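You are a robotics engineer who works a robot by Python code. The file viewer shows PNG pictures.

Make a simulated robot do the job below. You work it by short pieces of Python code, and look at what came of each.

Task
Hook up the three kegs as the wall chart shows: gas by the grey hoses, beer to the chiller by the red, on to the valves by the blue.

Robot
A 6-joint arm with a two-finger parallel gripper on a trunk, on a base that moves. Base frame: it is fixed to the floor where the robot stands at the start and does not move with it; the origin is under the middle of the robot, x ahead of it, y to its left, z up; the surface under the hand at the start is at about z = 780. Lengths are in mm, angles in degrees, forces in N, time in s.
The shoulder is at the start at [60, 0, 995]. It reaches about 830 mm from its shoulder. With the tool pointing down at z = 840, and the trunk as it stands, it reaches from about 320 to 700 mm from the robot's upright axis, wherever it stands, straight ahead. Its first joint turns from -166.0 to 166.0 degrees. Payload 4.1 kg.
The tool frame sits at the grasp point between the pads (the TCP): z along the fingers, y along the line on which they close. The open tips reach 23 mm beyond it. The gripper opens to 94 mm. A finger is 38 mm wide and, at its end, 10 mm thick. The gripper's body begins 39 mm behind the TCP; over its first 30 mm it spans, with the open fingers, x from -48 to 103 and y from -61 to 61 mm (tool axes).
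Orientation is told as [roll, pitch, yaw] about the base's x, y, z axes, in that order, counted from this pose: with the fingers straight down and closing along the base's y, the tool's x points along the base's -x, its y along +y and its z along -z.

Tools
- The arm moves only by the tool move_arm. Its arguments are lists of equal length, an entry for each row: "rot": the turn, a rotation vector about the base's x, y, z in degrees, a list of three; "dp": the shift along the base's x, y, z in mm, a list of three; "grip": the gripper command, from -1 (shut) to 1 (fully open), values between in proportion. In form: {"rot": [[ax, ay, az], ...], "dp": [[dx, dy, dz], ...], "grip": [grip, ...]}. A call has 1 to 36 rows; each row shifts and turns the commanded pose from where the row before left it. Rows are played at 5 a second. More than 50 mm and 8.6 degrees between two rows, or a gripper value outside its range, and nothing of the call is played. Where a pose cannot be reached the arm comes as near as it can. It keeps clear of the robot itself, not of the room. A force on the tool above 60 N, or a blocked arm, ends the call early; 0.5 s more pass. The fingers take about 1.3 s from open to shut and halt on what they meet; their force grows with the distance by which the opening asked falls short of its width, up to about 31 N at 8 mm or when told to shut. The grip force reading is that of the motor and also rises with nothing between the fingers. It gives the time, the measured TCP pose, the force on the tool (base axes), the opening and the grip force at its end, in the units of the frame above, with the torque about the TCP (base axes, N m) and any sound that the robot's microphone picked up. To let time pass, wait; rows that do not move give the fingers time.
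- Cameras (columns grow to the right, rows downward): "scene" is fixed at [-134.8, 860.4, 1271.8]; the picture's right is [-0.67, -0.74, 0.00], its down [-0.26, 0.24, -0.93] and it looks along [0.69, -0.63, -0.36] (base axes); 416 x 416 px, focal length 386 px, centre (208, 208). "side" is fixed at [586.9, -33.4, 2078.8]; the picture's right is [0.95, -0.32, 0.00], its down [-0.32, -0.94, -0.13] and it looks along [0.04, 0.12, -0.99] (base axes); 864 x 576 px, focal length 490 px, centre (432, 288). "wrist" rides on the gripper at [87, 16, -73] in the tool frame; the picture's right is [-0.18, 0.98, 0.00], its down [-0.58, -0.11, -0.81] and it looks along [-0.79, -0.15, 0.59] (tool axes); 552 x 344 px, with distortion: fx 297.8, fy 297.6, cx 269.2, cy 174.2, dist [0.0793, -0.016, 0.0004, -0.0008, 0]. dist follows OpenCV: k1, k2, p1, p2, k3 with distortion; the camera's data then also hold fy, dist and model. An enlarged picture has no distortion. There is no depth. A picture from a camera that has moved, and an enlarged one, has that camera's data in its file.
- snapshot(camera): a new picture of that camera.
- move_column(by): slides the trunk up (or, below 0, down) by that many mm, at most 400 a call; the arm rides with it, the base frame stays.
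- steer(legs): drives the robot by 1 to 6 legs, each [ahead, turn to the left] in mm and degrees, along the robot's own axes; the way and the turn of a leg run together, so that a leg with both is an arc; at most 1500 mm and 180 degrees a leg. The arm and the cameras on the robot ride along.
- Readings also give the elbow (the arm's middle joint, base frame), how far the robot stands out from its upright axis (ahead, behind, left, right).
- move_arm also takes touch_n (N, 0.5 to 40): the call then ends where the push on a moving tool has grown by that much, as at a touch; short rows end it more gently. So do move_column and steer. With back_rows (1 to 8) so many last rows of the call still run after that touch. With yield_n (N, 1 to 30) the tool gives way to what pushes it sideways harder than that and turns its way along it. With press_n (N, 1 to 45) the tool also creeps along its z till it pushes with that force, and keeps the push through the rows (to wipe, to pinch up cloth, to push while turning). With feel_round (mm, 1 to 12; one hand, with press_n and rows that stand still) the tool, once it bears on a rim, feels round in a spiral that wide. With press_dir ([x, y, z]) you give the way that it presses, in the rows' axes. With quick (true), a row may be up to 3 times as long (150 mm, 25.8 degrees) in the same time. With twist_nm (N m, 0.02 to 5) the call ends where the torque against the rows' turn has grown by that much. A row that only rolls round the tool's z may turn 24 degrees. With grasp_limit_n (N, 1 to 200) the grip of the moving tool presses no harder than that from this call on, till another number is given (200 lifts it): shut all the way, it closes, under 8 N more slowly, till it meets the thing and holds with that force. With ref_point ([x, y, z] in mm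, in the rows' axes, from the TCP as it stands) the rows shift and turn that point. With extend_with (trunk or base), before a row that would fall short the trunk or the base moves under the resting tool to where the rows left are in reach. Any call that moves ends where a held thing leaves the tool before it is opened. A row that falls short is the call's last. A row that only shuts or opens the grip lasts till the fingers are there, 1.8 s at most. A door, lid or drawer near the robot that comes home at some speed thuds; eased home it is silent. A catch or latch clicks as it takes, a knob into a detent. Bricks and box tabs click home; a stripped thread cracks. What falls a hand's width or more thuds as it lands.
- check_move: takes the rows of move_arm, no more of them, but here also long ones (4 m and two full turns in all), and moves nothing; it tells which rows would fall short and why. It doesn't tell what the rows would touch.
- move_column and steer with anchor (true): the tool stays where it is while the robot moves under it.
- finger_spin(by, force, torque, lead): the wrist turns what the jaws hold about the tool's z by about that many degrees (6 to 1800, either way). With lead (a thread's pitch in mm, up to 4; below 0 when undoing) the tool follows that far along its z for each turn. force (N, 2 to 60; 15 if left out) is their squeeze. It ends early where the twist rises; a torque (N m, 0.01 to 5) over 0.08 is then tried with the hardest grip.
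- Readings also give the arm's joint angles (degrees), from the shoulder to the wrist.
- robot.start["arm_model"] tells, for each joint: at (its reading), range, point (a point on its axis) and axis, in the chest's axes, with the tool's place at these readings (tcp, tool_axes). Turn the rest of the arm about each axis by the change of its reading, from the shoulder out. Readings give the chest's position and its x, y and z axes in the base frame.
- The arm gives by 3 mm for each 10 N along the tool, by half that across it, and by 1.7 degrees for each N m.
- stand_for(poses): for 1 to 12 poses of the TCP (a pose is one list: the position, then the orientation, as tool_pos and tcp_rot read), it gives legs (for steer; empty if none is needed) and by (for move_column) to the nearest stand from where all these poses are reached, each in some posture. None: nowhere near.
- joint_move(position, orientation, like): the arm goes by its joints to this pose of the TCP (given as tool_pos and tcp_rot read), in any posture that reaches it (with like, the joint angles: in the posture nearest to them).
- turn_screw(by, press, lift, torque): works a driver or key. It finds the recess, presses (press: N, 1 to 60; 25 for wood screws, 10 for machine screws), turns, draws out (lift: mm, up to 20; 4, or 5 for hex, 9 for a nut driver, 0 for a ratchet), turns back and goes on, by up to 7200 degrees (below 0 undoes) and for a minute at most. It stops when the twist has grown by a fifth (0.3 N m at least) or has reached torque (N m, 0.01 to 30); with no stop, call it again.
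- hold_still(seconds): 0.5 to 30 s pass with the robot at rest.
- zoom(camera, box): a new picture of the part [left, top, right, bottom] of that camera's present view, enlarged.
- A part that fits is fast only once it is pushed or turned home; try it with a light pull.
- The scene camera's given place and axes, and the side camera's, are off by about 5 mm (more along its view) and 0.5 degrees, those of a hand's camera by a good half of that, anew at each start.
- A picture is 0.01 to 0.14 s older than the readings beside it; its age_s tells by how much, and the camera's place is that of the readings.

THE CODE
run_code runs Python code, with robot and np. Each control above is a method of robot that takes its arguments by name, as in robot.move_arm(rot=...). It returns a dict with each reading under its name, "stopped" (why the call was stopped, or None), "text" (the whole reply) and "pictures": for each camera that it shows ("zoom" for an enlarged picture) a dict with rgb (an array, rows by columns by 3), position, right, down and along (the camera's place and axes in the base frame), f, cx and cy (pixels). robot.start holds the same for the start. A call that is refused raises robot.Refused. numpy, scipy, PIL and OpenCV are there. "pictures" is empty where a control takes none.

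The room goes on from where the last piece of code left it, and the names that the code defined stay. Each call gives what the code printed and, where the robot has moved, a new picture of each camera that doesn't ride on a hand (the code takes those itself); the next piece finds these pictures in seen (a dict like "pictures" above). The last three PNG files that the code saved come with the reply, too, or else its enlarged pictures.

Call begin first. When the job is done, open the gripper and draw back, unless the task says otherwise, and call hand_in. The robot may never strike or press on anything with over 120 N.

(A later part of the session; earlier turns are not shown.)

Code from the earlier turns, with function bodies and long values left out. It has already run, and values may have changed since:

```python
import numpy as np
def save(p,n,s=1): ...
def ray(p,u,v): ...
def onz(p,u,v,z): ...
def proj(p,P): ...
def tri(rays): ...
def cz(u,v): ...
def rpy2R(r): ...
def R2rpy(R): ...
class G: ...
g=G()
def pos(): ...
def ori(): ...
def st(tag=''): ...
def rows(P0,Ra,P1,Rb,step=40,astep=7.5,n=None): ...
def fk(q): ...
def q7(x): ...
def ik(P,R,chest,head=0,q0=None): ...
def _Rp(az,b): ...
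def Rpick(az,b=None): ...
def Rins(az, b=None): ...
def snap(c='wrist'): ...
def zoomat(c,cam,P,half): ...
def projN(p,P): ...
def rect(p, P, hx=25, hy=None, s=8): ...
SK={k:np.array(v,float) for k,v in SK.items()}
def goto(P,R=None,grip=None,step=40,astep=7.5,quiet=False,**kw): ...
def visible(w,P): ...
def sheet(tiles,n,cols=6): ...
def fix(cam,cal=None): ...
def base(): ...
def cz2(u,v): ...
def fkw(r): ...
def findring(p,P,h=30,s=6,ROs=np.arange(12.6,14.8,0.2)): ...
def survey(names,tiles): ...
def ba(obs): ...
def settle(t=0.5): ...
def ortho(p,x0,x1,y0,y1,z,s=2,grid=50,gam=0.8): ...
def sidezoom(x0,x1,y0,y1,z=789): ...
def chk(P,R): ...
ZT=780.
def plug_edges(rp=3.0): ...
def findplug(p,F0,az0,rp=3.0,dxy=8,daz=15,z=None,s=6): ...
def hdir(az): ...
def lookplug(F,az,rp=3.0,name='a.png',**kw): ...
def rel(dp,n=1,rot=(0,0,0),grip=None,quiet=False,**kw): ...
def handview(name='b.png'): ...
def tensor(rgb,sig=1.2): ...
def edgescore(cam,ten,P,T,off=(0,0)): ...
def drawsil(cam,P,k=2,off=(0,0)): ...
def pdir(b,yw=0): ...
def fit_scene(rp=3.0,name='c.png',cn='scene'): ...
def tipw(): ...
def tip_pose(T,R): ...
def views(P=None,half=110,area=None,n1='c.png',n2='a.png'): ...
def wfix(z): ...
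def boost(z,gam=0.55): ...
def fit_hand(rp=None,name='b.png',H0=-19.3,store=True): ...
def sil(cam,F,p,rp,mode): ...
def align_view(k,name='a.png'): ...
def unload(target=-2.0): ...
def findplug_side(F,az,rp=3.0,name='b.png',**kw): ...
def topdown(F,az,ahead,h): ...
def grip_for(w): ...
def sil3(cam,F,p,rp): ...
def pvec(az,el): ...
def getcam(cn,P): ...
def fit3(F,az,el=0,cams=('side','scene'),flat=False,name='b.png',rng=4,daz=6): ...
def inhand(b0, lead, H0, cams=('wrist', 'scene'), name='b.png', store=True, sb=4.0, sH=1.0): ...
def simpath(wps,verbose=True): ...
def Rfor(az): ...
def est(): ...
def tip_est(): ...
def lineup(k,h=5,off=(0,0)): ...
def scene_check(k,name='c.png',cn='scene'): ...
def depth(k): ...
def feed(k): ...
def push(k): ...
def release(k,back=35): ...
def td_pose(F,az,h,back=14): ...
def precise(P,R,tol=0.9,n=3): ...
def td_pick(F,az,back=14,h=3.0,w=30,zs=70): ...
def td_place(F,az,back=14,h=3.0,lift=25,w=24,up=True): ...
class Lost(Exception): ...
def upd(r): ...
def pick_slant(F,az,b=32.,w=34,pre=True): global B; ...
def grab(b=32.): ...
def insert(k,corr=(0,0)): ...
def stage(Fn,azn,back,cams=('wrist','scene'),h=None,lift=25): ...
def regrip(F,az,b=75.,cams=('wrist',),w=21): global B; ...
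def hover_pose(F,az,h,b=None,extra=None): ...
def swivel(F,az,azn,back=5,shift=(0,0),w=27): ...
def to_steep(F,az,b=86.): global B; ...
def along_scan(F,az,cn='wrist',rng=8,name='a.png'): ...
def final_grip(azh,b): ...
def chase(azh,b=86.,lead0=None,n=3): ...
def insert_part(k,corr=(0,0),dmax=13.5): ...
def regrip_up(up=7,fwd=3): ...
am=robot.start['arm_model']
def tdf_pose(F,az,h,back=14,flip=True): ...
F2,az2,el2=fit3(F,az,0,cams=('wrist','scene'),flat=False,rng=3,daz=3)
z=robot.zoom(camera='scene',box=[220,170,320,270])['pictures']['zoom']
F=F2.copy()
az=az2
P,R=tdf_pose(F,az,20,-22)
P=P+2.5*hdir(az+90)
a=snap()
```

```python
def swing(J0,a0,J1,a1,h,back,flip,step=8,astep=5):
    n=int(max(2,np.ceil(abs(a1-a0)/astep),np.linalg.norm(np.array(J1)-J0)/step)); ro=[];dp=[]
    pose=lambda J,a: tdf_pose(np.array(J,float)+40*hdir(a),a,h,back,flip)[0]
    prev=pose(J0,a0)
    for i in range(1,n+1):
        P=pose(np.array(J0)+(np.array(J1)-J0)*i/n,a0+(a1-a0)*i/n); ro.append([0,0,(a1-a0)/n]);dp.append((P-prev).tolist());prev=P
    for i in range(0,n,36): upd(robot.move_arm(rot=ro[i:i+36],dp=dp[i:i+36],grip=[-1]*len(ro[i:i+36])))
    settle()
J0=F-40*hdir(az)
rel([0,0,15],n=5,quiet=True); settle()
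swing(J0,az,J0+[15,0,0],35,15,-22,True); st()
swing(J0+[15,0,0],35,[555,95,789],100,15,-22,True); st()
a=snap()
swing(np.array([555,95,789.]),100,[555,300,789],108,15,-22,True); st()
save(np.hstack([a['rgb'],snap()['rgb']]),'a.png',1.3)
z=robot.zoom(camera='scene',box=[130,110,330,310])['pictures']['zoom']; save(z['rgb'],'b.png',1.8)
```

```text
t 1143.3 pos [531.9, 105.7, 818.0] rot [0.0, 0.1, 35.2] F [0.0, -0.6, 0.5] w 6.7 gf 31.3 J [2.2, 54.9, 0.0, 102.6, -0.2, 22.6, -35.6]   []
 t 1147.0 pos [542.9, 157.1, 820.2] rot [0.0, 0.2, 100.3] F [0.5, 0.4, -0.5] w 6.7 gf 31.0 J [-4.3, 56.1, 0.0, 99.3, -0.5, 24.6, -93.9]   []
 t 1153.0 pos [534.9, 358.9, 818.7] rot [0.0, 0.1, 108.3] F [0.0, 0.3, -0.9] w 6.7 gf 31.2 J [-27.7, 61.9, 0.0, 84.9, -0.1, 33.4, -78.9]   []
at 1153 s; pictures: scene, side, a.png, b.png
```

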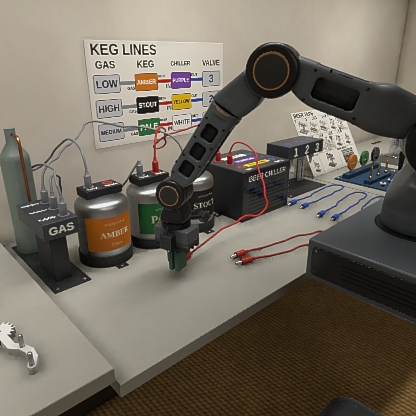

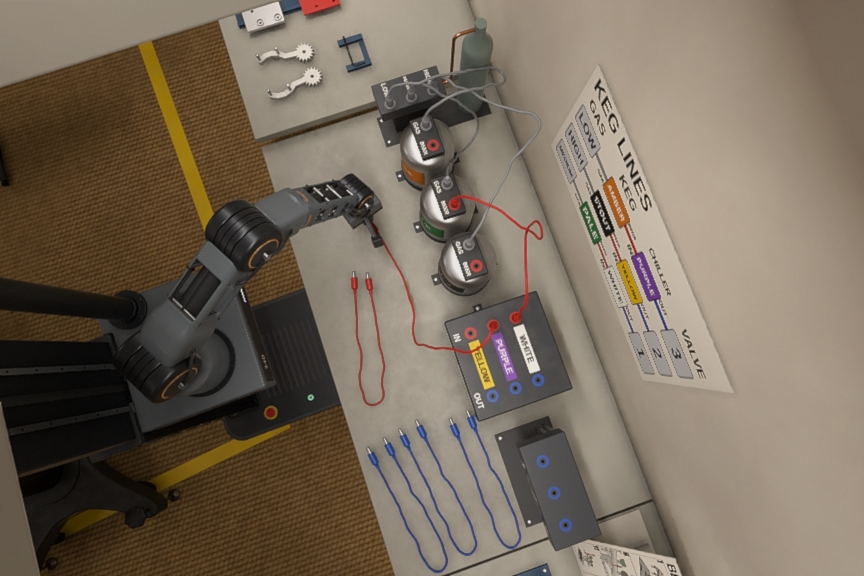

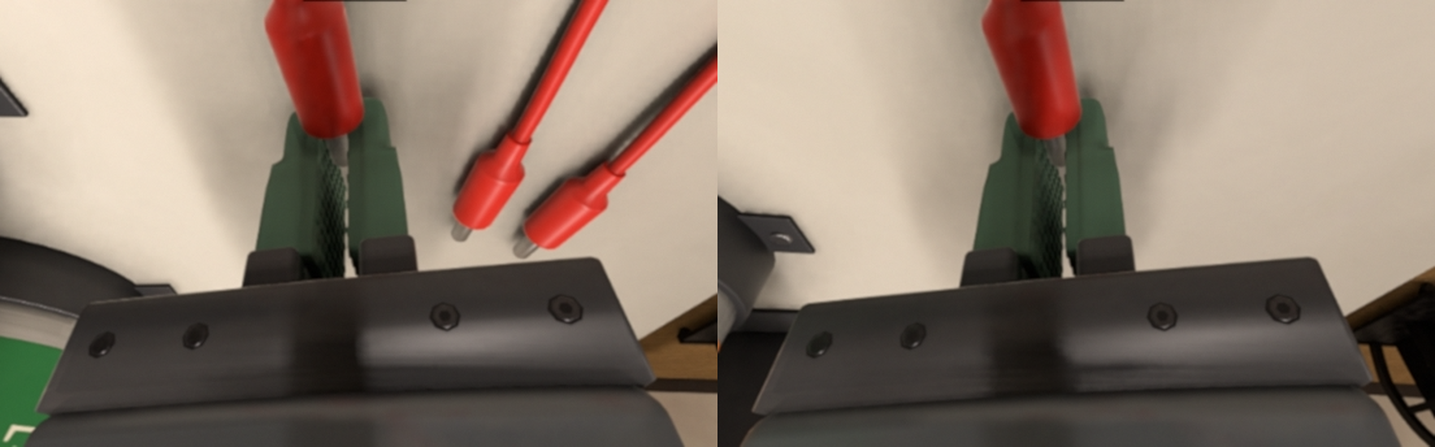

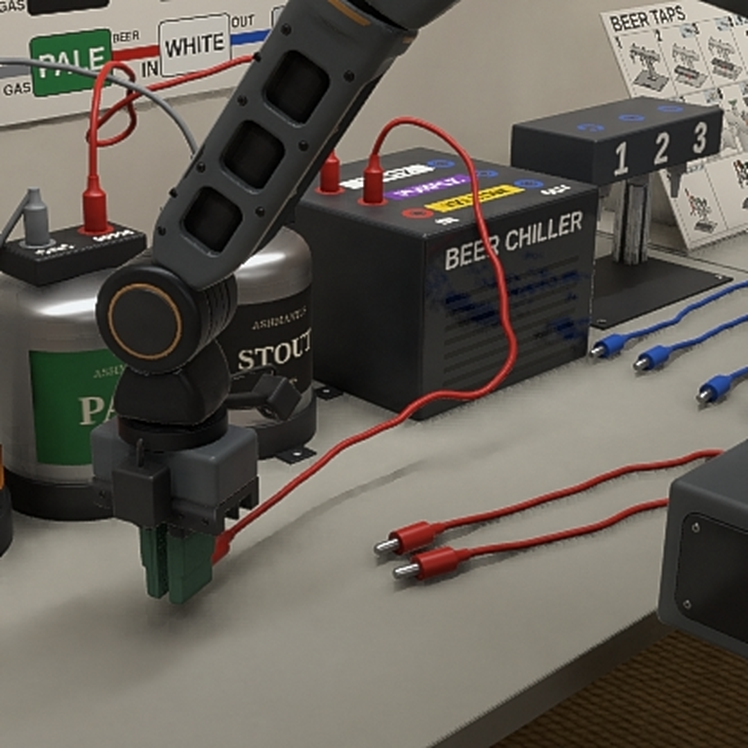

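```python
swing(np.array([555,300,789.]),108,[548,335,789],103,15,-22,True)
rel([0,0,-13],n=6,touch_n=2.5,quiet=True); settle(); st()
rel([0,0,0],grip=grip_for(14),quiet=True); settle(1.5); a=snap()
rel([0,0,0],grip=grip_for(34),quiet=True); settle(2.5); b=snap()
save(np.hstack([a['rgb'],b['rgb']]),'a.png',1.3); st()
```

```text
t 1157.2 pos [535.2, 395.0, 804.1] rot [0.3, 0.2, 103.1] F [-0.5, -0.8, 0.1] w 6.7 gf 31.1 J [-31.2, 66.4, 0.0, 78.1, -0.2, 35.9, -70.2]   []
 t 1162.9 pos [534.7, 394.9, 804.2] rot [0.3, 0.3, 103.1] F [0.0, 0.6, -0.5] w 33.5 gf 0.0 J [-31.2, 66.3, 0.0, 78.2, -0.2, 35.9, -70.2]   []
at 1163 s; pictures: scene, side, a.png
```

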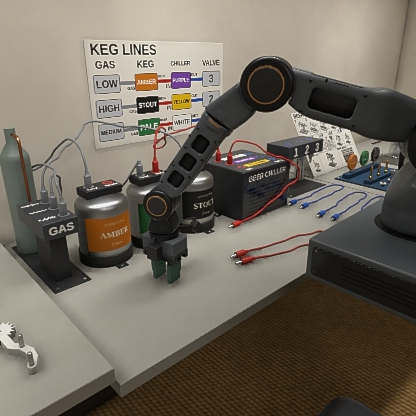

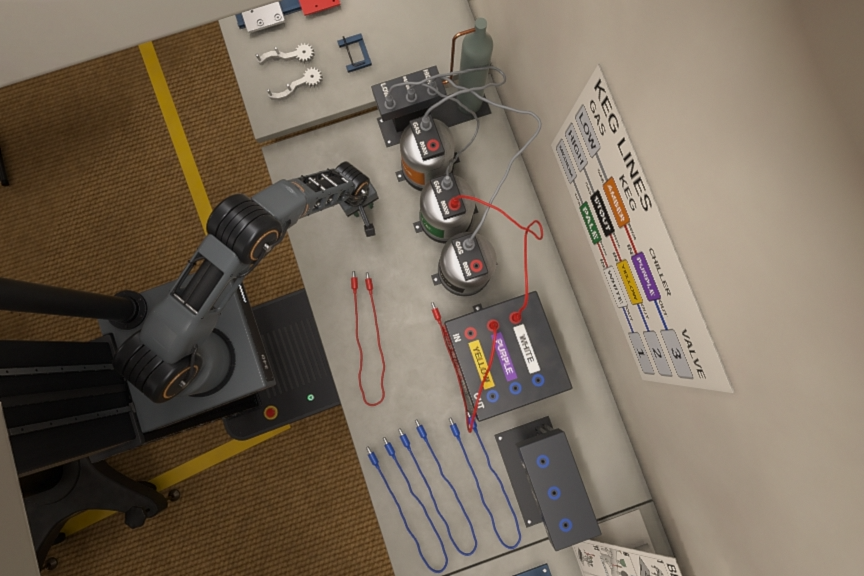

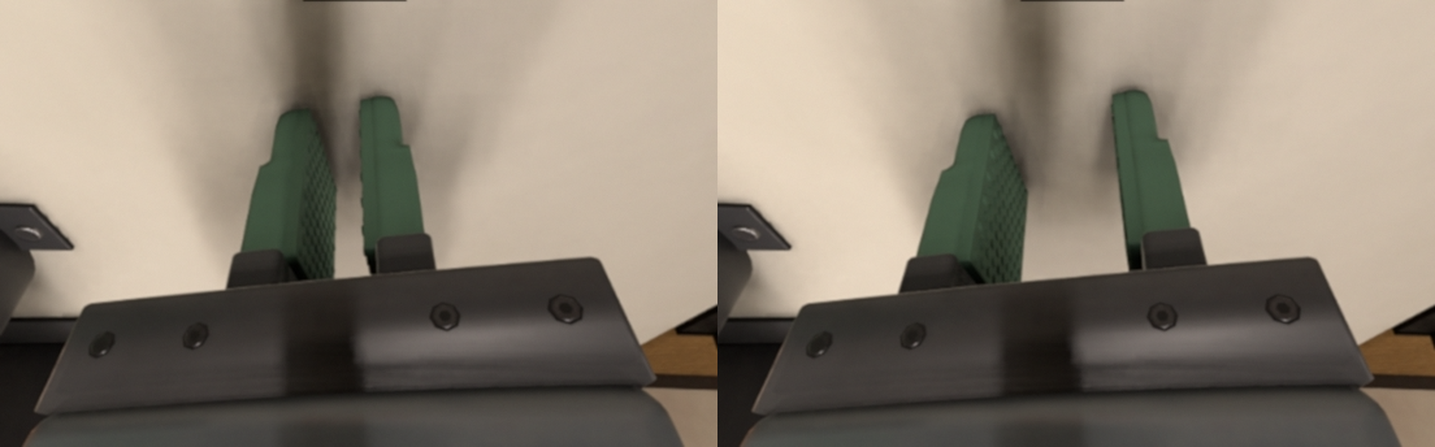

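```python
rel([0,0,120],n=6,quiet=True); settle()
im=ortho(sidezoom(420,800,-320,220),420,800,-320,220,789,2.0,50); save(im,'a.png')
z=robot.zoom(camera='scene',box=[200,120,340,260])['pictures']['zoom']; save(z['rgb'],'b.png',2)
```

```text
at 1165 s; pictures: scene, side, a.png, b.png
```

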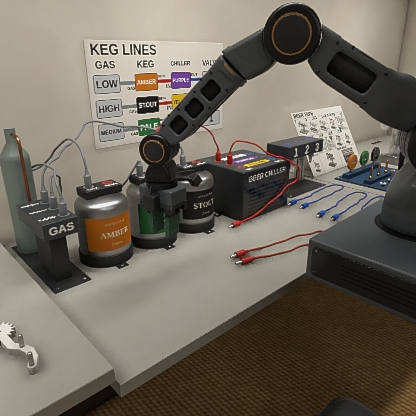

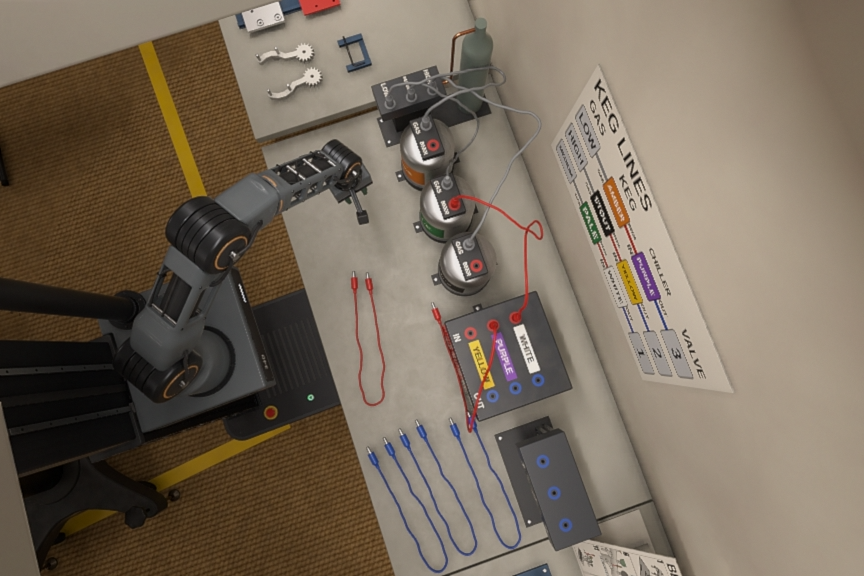

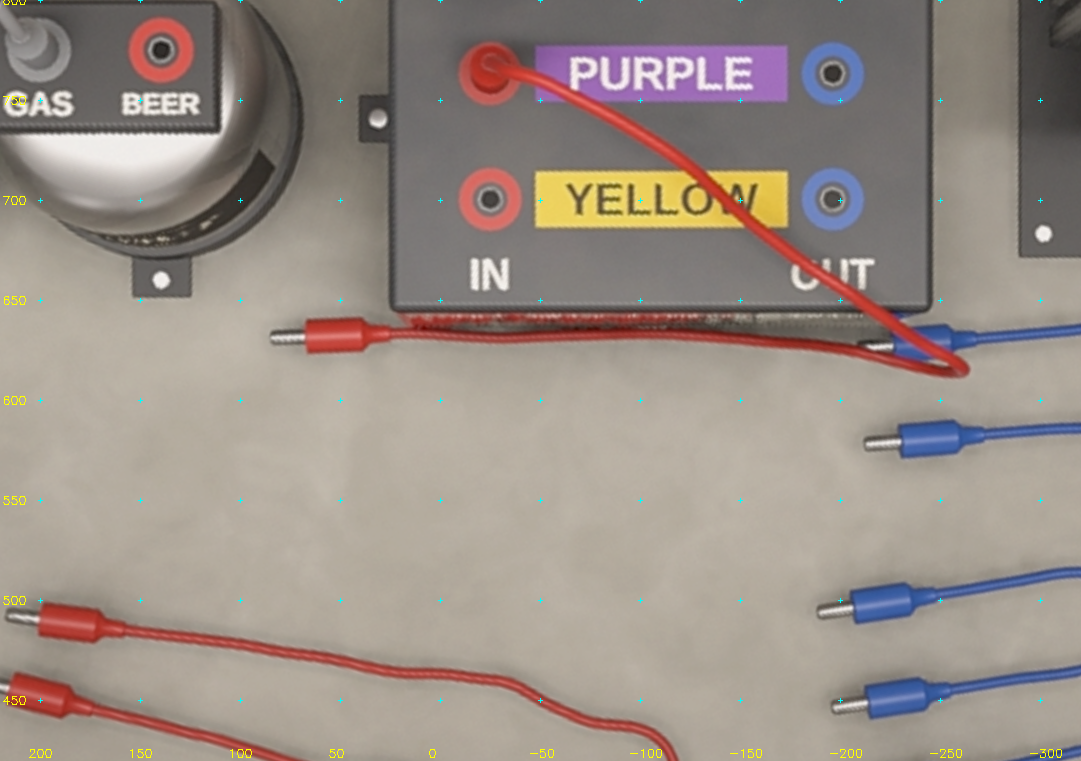

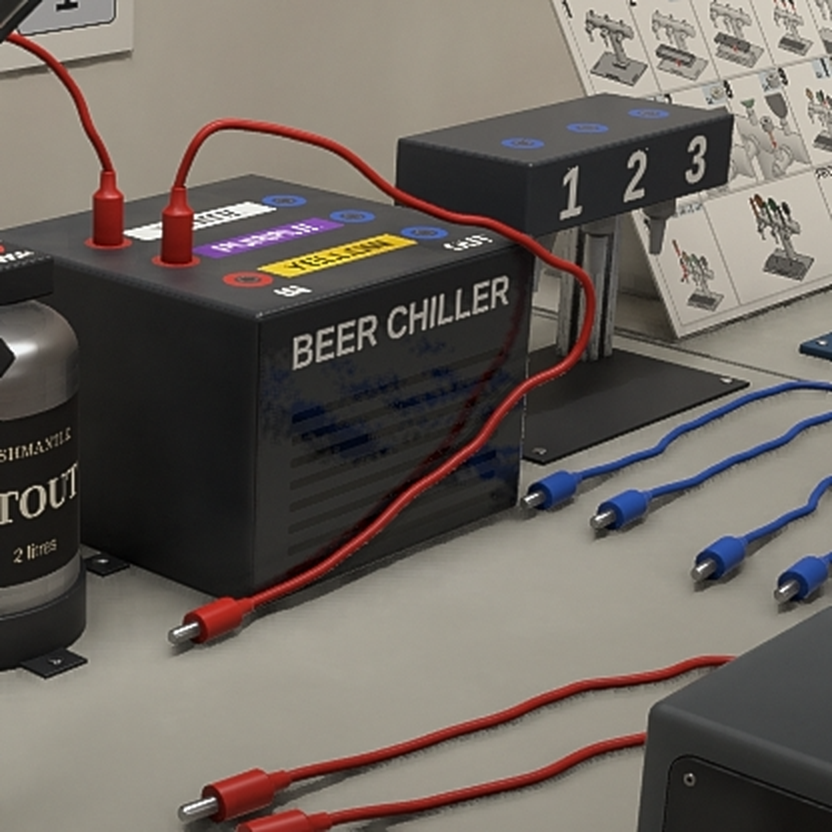

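```python
F,az,_=fit3([632,67,789],92,cams=('side',),flat=True,rng=4,daz=5)
wps=[([500,330,1000],Rpick(270,90)),([500,250,1000],Rpick(180,90)),([540,120,1000],Rpick(az,90)),td_pose(F,az,200,-5),td_pose(F,az,1,-5)]
print(simpath(wps))
for w in wps[:4]: goto(*w,step=25,quiet=True,grip=grip_for(27))
goto(*td_pose(F,az,90,-5),step=10,quiet=True,touch_n=2.5); settle(); st()
z=robot.zoom(camera='scene',box=[170,110,310,250])['pictures']['zoom']; save(z['rgb'],'c.png',2)
save(snap(),'a.png',1.5)
```

```text
fit3 [631.981  67.374 789.   ] az 92.0 el 0.0 score 0.85
  wp [ 500.  330. 1000.] q [-26.696  32.346   0.    102.352  -0.008  45.291 -61.699] maxstep 9 err 0.0 min|j6| 45
  wp [ 500.  250. 1000.] q [-17.273  27.862   0.    110.091  -0.01   42.035  18.88 ] maxstep 7 err 0.0 min|j6| 42
  wp [ 540.  120. 1000.] q [  0.42   30.2     0.    106.074  -0.009  43.711  89.155] maxstep 6 err 0.0 min|j6| 42
  wp [ 631.803   72.371 1003.   ] q [ 5.676 44.102  0.    80.743 -0.007 55.141 83.896] maxstep 14 err 0.0 min|j6| 49
  wp [631.803  72.371 804.   ] q [ 5.679 68.669  0.    73.197 -0.011 38.119 83.898] maxstep 7 err 0.0 min|j6| 38
True
 t 1179.1 pos [633.1, 74.3, 893.8] rot [0.1, -0.1, -87.9] F [-0.4, 0.0, 0.5] w 26.5 gf 0.1 J [5.5, 56.1, 0.0, 79.8, -0.1, 44.0, 84.1]   []
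at 1179 s; pictures: scene, side, b.png, c.png, a.png
```

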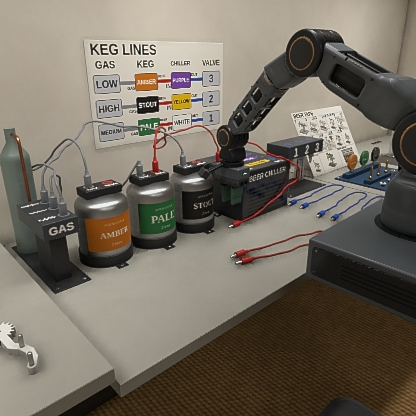

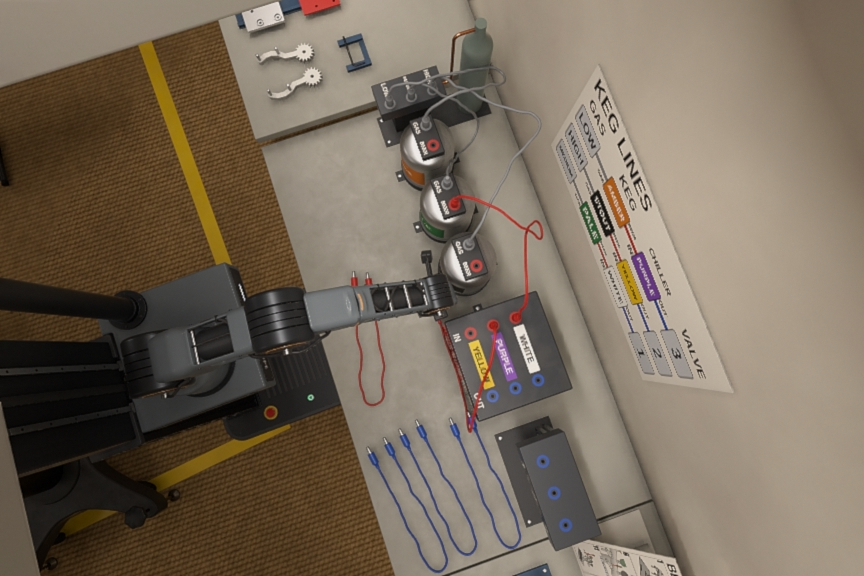

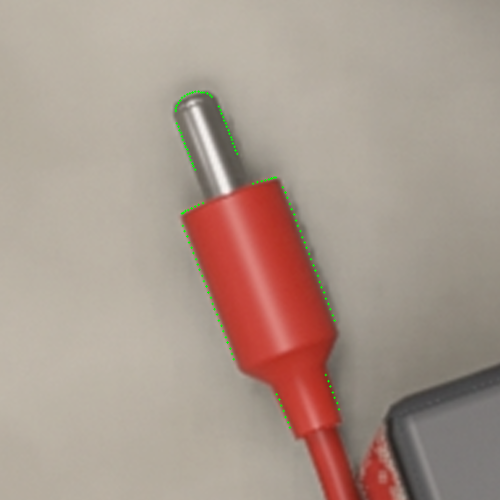

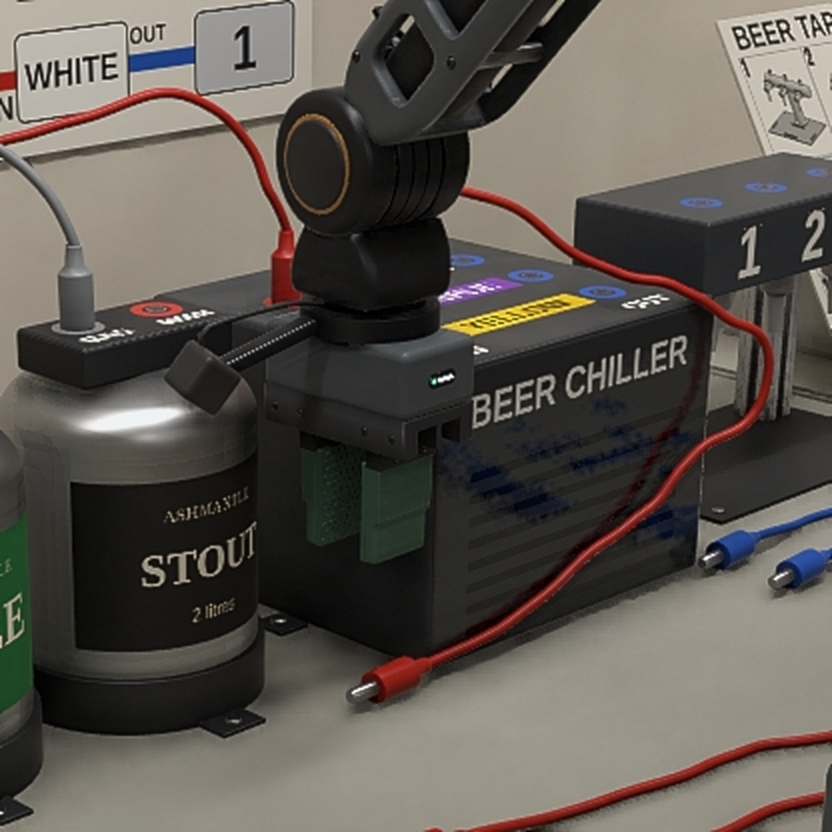

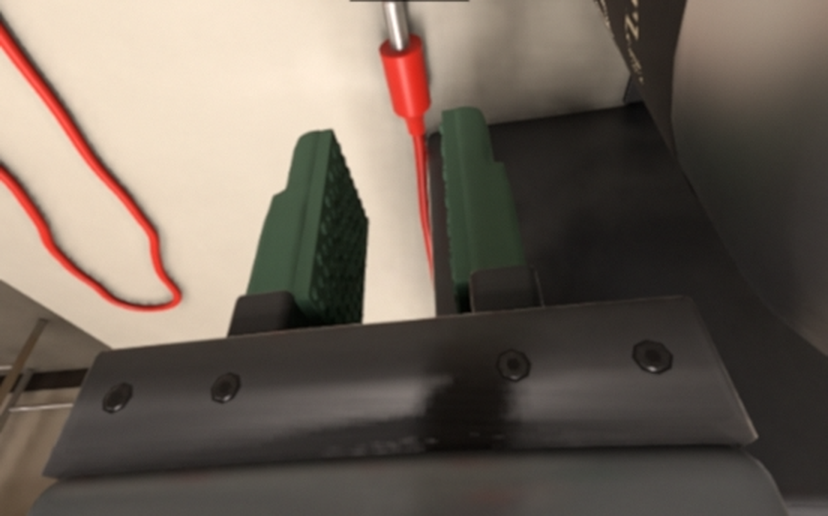

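```python
P,R=td_pose(F,az,24,-6); r=goto(P,R,step=6,quiet=True,touch_n=2.5); assert not r['stopped']
precise(P,R,1.5,2)
r=rel([0,0,-22.5],n=10,touch_n=2.5,quiet=True); settle(); st()
assert pos()[2]<806
rel([0,0,0],grip=-1,quiet=True); settle(); st('closed')
rel([0,0,4],n=2,quiet=True)
J0=F-40*hdir(az); J1=np.array([574,32,789.])
swing(J0,az,J1,100,5,-6,False,step=5)
rel([0,0,-3],n=3,touch_n=2.5,quiet=True)
rel([0,0,0],grip=grip_for(22),quiet=True); settle(1.5); st()
Fn=J1+40*hdir(100); az=100
save(snap(),'a.png',1.5)
```

```text
t 1186.6 pos [630.5, 73.4, 805.9] rot [0.1, -0.1, -87.9] F [-0.2, 0.5, 0.3] w 26.5 gf 0.1 J [5.6, 68.1, 0.0, 73.9, -0.1, 37.8, 84.0]   []
closed t 1187.9 pos [630.6, 73.3, 805.8] rot [-0.1, 0.3, -87.9] F [0.7, 0.2, 0.3] w 16.5 gf 31.0 J [5.7, 68.3, 0.0, 73.5, 0.4, 38.4, 83.5]   []
 t 1195.2 pos [565.3, 79.3, 807.0] rot [0.0, 0.1, -80.3] F [-0.6, 0.4, -0.9] w 21.7 gf 0.0 J [5.8, 60.0, 0.0, 93.1, 0.5, 26.9, 75.5]   []
at 1195 s; pictures: scene, side, a.png
```

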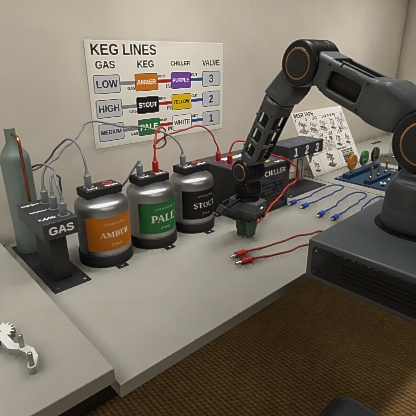

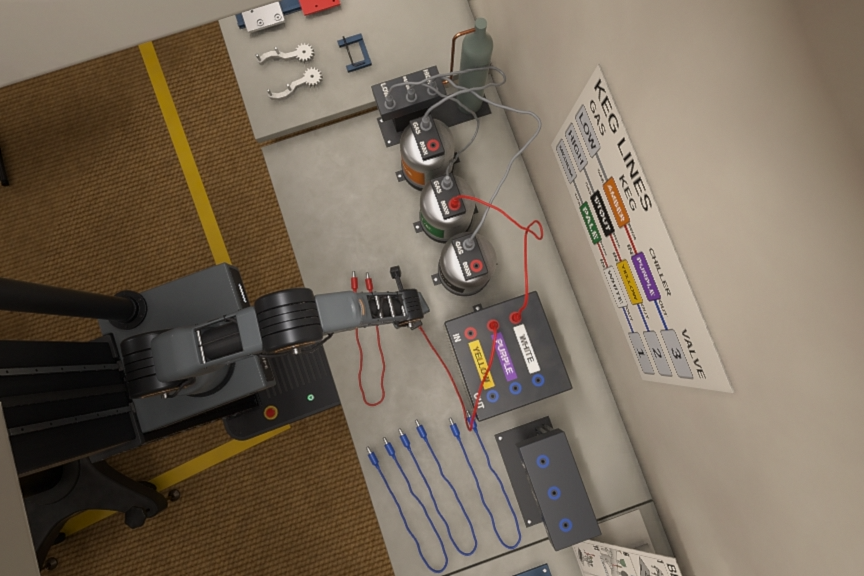

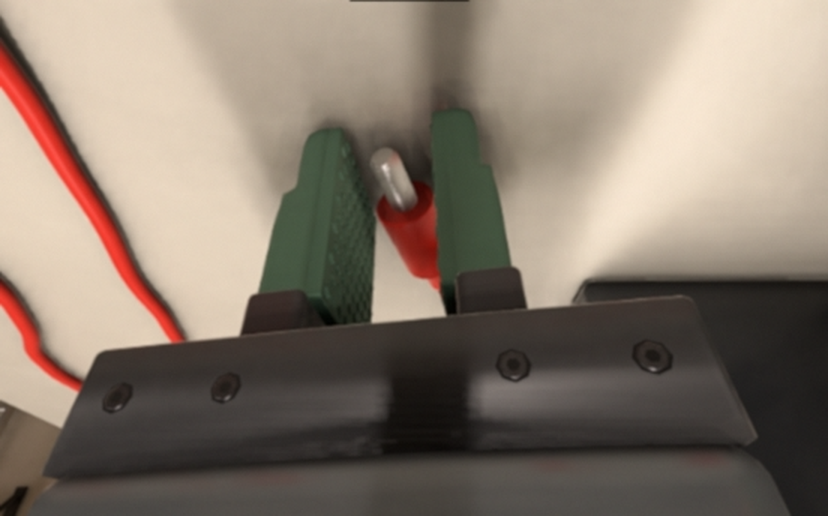

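```python
to_steep(Fn,az); ok=chase(az); st()
if ok:
    final_grip(az,86.); st()
```

```text
fit3 [566.947  66.808 789.   ] az 105.5 el 0.0 score 0.66
along scan 3.0 0.6
chase -0.8
 t 1198.6 pos [571.1, 47.9, 804.2] rot [-0.1, 3.7, -79.7] F [0.4, -0.2, 0.3] w 21.7 gf 0.1 J [10.5, 61.6, 0.0, 89.6, 7.0, 30.3, 64.7]   []
rel t 1200.0 pos [570.4, 47.3, 804.1] rot [-0.1, 3.7, -79.7] F [-0.3, -0.1, 0.6] w 21.7 gf 0.1 J [10.6, 61.8, 0.0, 89.4, 7.0, 30.2, 64.6] STOP stopped in row 4: the force on the tool changed by as much as was asked; the commanded pose now lies on the row's line, as far along as the tool got []
fit3 [566.34   66.693 789.   ] az 105.3 el 0.0 score 0.67
along scan 3.2 0.6
along 0.4 z 804.2
closed t 1202.0 pos [570.5, 47.3, 804.1] rot [-0.1, 3.7, -79.7] F [0.2, -0.7, 0.7] w 16.5 gf 30.7 J [10.6, 61.8, 0.0, 89.5, 6.9, 30.2, 64.6]   []
w 16.5
 t 1207.5 pos [571.7, 47.4, 840.5] rot [-0.1, 3.7, -79.7] F [0.5, -0.6, -0.1] w 16.5 gf 30.9 J [10.6, 56.2, 0.0, 92.4, 6.5, 32.9, 65.2]   []
at 1208 s; pictures: scene, side, a.png, c.png
```

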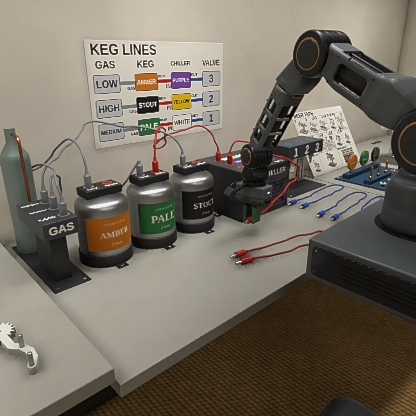

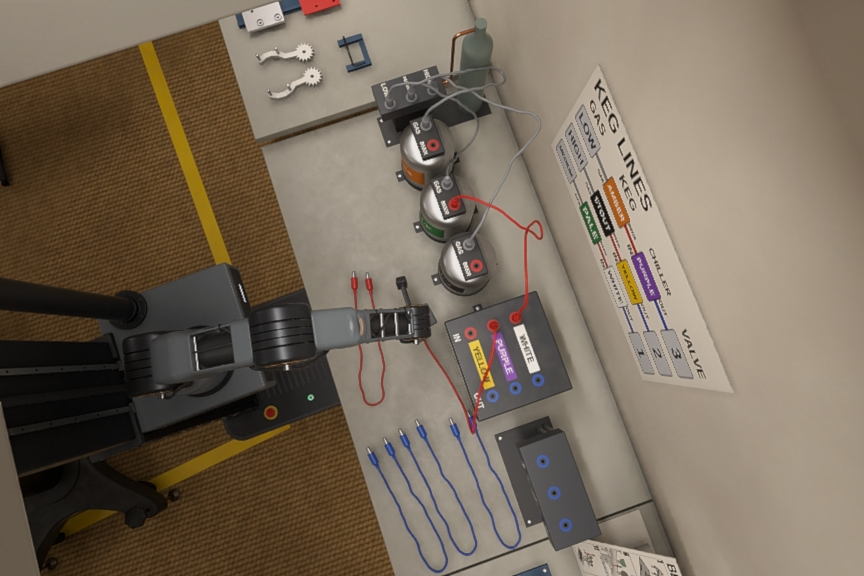

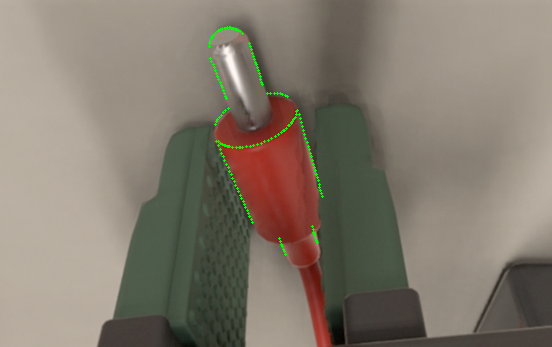

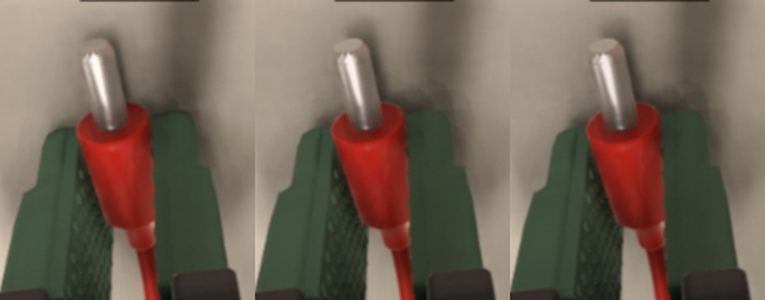

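```python
g.pt=pdir(86); g.Ft=23.8*pdir(86)-15.3*np.array([np.cos(np.radians(86)),0,-np.sin(np.radians(86))])
R=Rfor(3)
wps=[([575,90,1060],Rpick(100,86)),([600,160,1180],Rins(-25,15)),([650,290,1230],Rins(5,35)),([690,380,1210],Rins(-5,65)),(tip_pose(SK['Ab']+[0,0,140],R)),tip_pose(SK['Ab']+[0,0,25],R),tip_pose(SK['Ab']+[0,0,-19],R)]
print(simpath(wps))
r=goto(*wps[0],step=12,touch_n=2.5); assert not r['stopped']
r=goto(*wps[1],step=15,astep=5); settle(); st()
save(snap('side'),'a.png',1.5)
r=goto(*wps[2],step=10,astep=4,touch_n=3); settle(); st()
```

```text
wp [ 575.   90. 1060.] q [ 5.479 29.856  0.    94.449  4.639 56.727 73.539] maxstep 6 err 0.0 min|j6| 36
  wp [ 600.  160. 1180.] q [-6.791 19.867  0.    88.905 -9.576 58.961 37.453] maxstep 6 err 0.0 min|j6| 57
  wp [ 650.  290. 1230.] q [-18.896  22.106   0.     81.56  -12.979  43.052  22.352] maxstep 5 err 0.0 min|j6| 43
  wp [ 690.  380. 1210.] q [-31.333  32.513   0.     81.284 -80.012  34.454  96.169] maxstep 21 err 0.0 min|j6| 31
  wp [ 732.274  417.285 1162.1  ] q [ -31.103   46.384    0.      77.644 -130.832   40.793  141.049] maxstep 28 err 0.0 min|j6| 35
  wp [ 732.274  417.285 1047.1  ] q [ -31.102   59.261    0.      75.789 -138.769   48.588  152.169] maxstep 7 err 0.0 min|j6| 45
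  wp [ 732.274  417.285 1003.1  ] q [ -31.101   65.179    0.      72.923 -140.444   50.914  154.761] maxstep 3 err 0.0 min|j6| 50
True
goto t 1216.9 pos [575.5, 89.1, 1060.9] rot [0.1, 4.1, -79.9] F [-0.7, 0.6, 0.0] w 16.5 gf 31.4 J [5.8, 29.7, 0.0, 94.3, 4.8, 57.0, 73.1]   []
goto t 1219.7 pos [598.9, 159.2, 1180.5] rot [0.1, -14.7, -25.3] F [0.5, -0.5, -0.3] w 16.5 gf 31.0 J [-6.6, 19.6, 0.0, 89.1, -9.2, 59.2, 37.3]   []
 t 1220.3 pos [599.1, 159.2, 1180.0] rot [0.1, -14.7, -25.4] F [-0.3, -0.5, -0.2] w 16.5 gf 31.4 J [-6.5, 19.6, 0.0, 89.1, -9.2, 59.1, 37.4]   []
goto t 1226.8 pos [649.6, 290.2, 1229.5] rot [0.3, -35.2, 5.0] F [-0.2, -0.3, -1.0] w 16.5 gf 31.0 J [-18.8, 21.8, 0.0, 82.0, -12.7, 42.7, 22.1]   []
 t 1227.4 pos [649.6, 290.3, 1229.4] rot [0.3, -35.2, 4.9] F [0.5, -0.7, -0.7] w 16.5 gf 30.9 J [-18.7, 21.8, 0.0, 82.0, -12.7, 42.7, 22.1]   []
at 1228 s; pictures: scene, side, a.png
```

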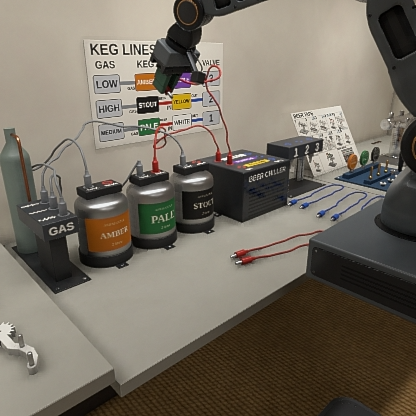

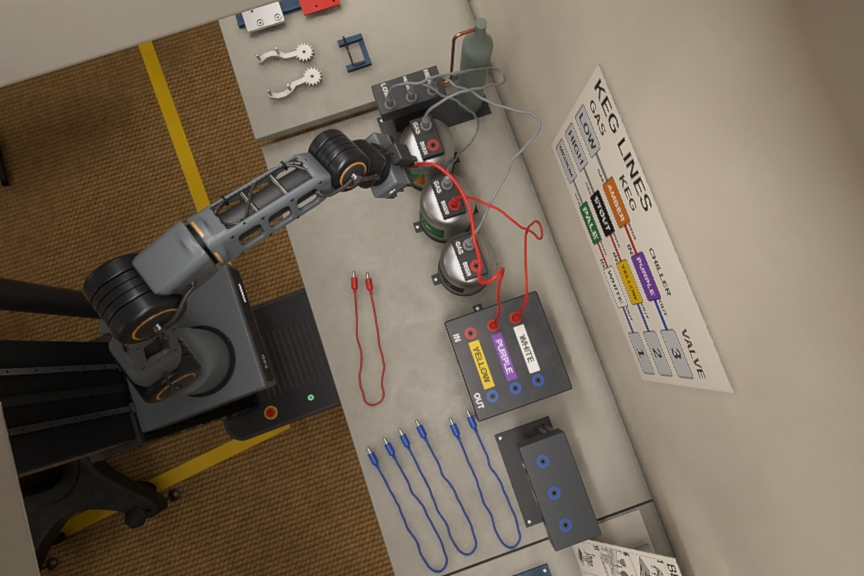

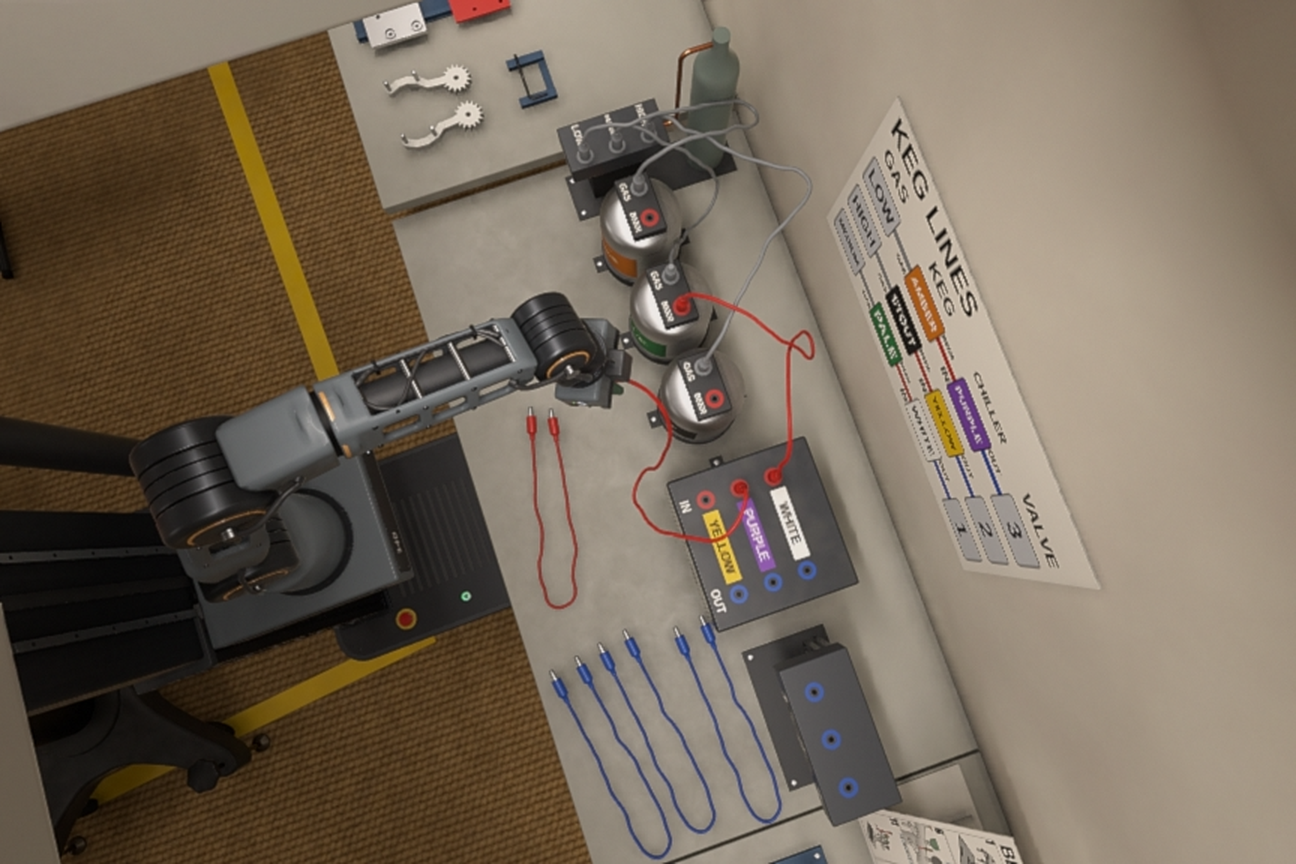

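```python
r=goto([700,370,1190],Rins(-5,65),step=10,astep=3,touch_n=3); assert not r['stopped']
r=goto(*tip_pose(SK['Ab']+[15,0,130],R),step=10,astep=3,touch_n=3); assert not r['stopped']
r=goto(*tip_pose(SK['Ab']+[0,0,45],R),step=10,touch_n=3); settle(); st()
x=inhand(86,23.8,-15.3)
p=g.pt; print('margin',g.Ft@p-(19*p[0]+23*p[2]))
save(snap('scene'),'c.png',2)
```

```text
goto t 1233.4 pos [700.8, 370.2, 1187.9] rot [-0.2, -64.7, -5.1] F [-0.5, -0.3, -0.9] w 16.5 gf 31.2 J [-29.7, 34.5, 0.0, 81.7, -83.3, 33.0, 99.5]   []
goto t 1237.0 pos [747.7, 418.4, 1153.8] rot [-1.7, -86.4, 4.6] F [-0.7, 0.0, -1.1] w 16.5 gf 30.6 J [-30.3, 49.4, 0.0, 73.7, -131.1, 40.0, 140.7]   []
goto t 1241.1 pos [730.7, 416.2, 1066.8] rot [-2.1, -85.8, 5.4] F [-0.4, -0.5, -0.1] w 16.5 gf 31.1 J [-31.0, 56.2, 0.0, 77.6, -138.2, 47.3, 151.0]   []
 t 1241.6 pos [730.7, 416.4, 1066.7] rot [-2.1, -85.8, 5.3] F [-0.6, -0.1, -0.1] w 16.5 gf 31.3 J [-31.0, 56.2, 0.0, 77.5, -138.2, 47.3, 150.9]   []
inhand [24.54, -0.27, -14.66, 86.91, 0.21, 0.25, 1.77] 0.58 tip_t [41.749 -0.131 17.028]
margin 4.09278982301182
at 1242 s; pictures: scene, side, b.png, c.png
```

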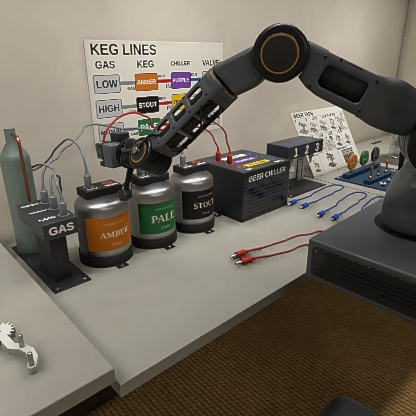

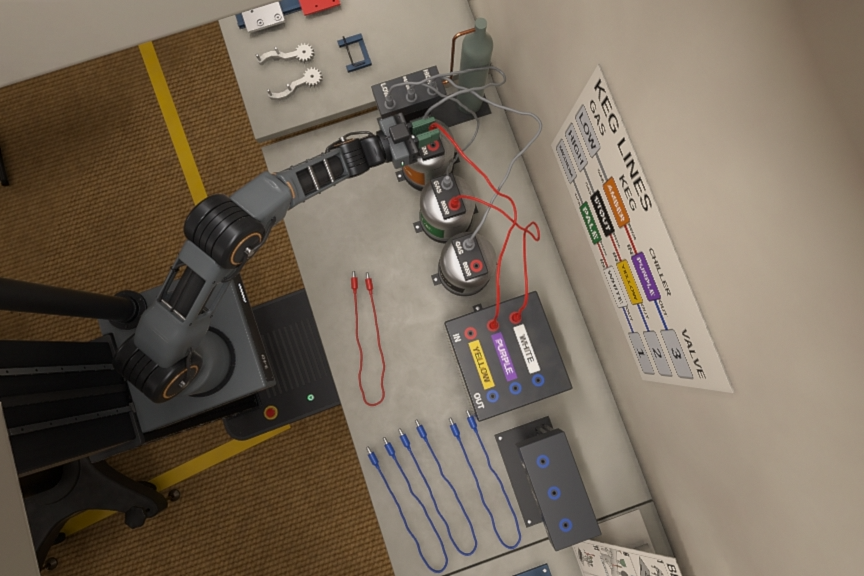

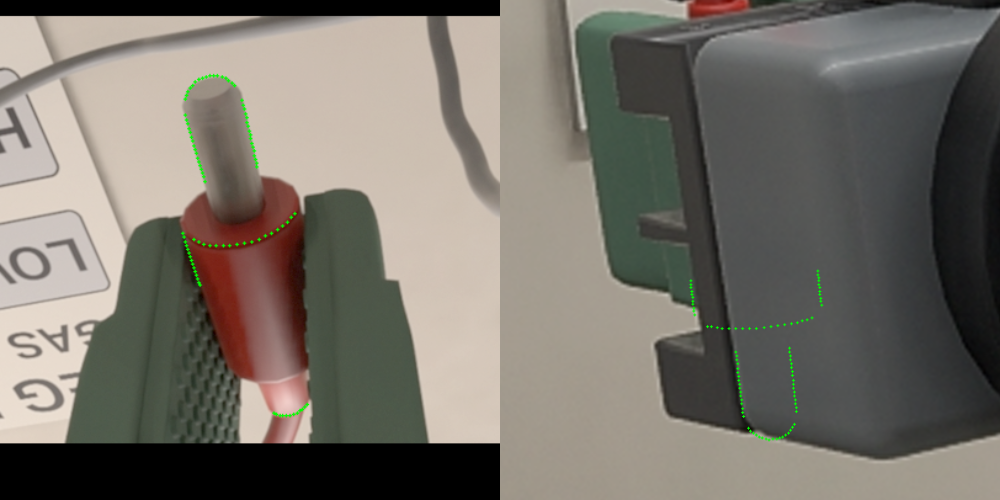

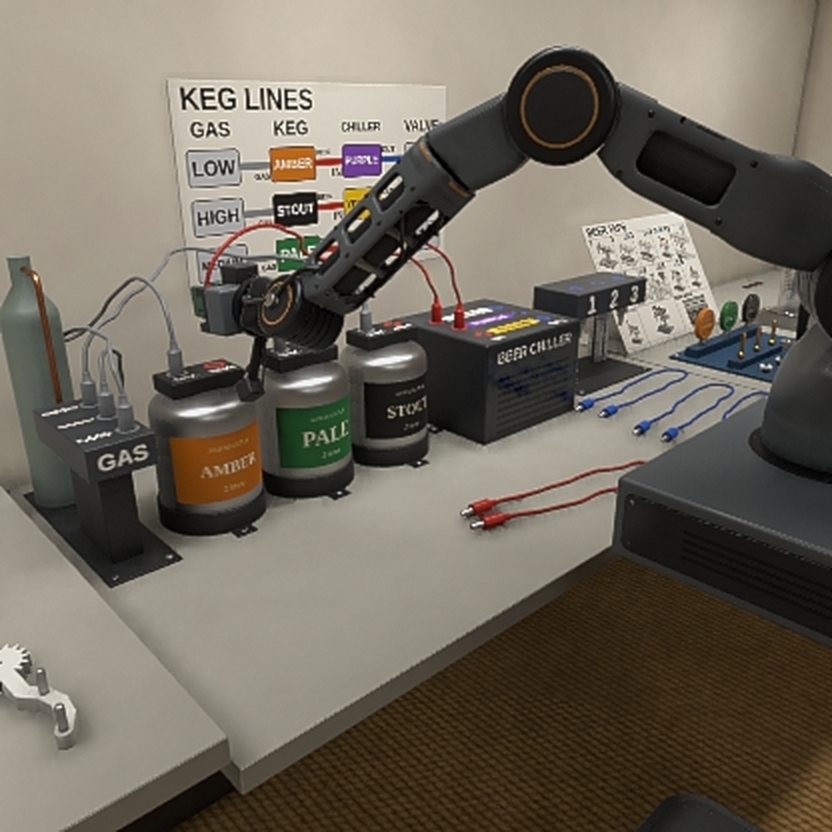

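```python
x=inhand(87,23.8,-15.2,cams=('wrist',),sH=0.4,sb=2)
R=Rfor(5)
r=goto(*tip_pose(SK['Ab']+[0,0,14],R),step=6,astep=2,touch_n=3,quiet=True); settle()
lineup('Ab'); st()
save(getcam('scene',SK['Ab']+[0,0,10])['rgb'],'a.png',1.5)
save(getcam('side',SK['Ab']+[0,0,10])['rgb'],'c.png',1.2)
```

```text
inhand [24.11, -0.02, -15.06, 86.97, -0.39] 0.75 tip_t [41.558 -0.271 17.274]
  lineup err [-0.402  0.164 -8.339]
  lineup err [-0.299  0.404 -1.231]
 t 1245.3 pos [733.6, 416.5, 1028.9] rot [5.7, -86.7, -0.6] F [0.0, 0.1, -0.4] w 16.5 gf 30.8 J [-30.3, 61.3, 0.0, 75.8, -143.8, 49.6, 156.6]   []
at 1245 s; pictures: scene, side, b.png, a.png, c.png
```

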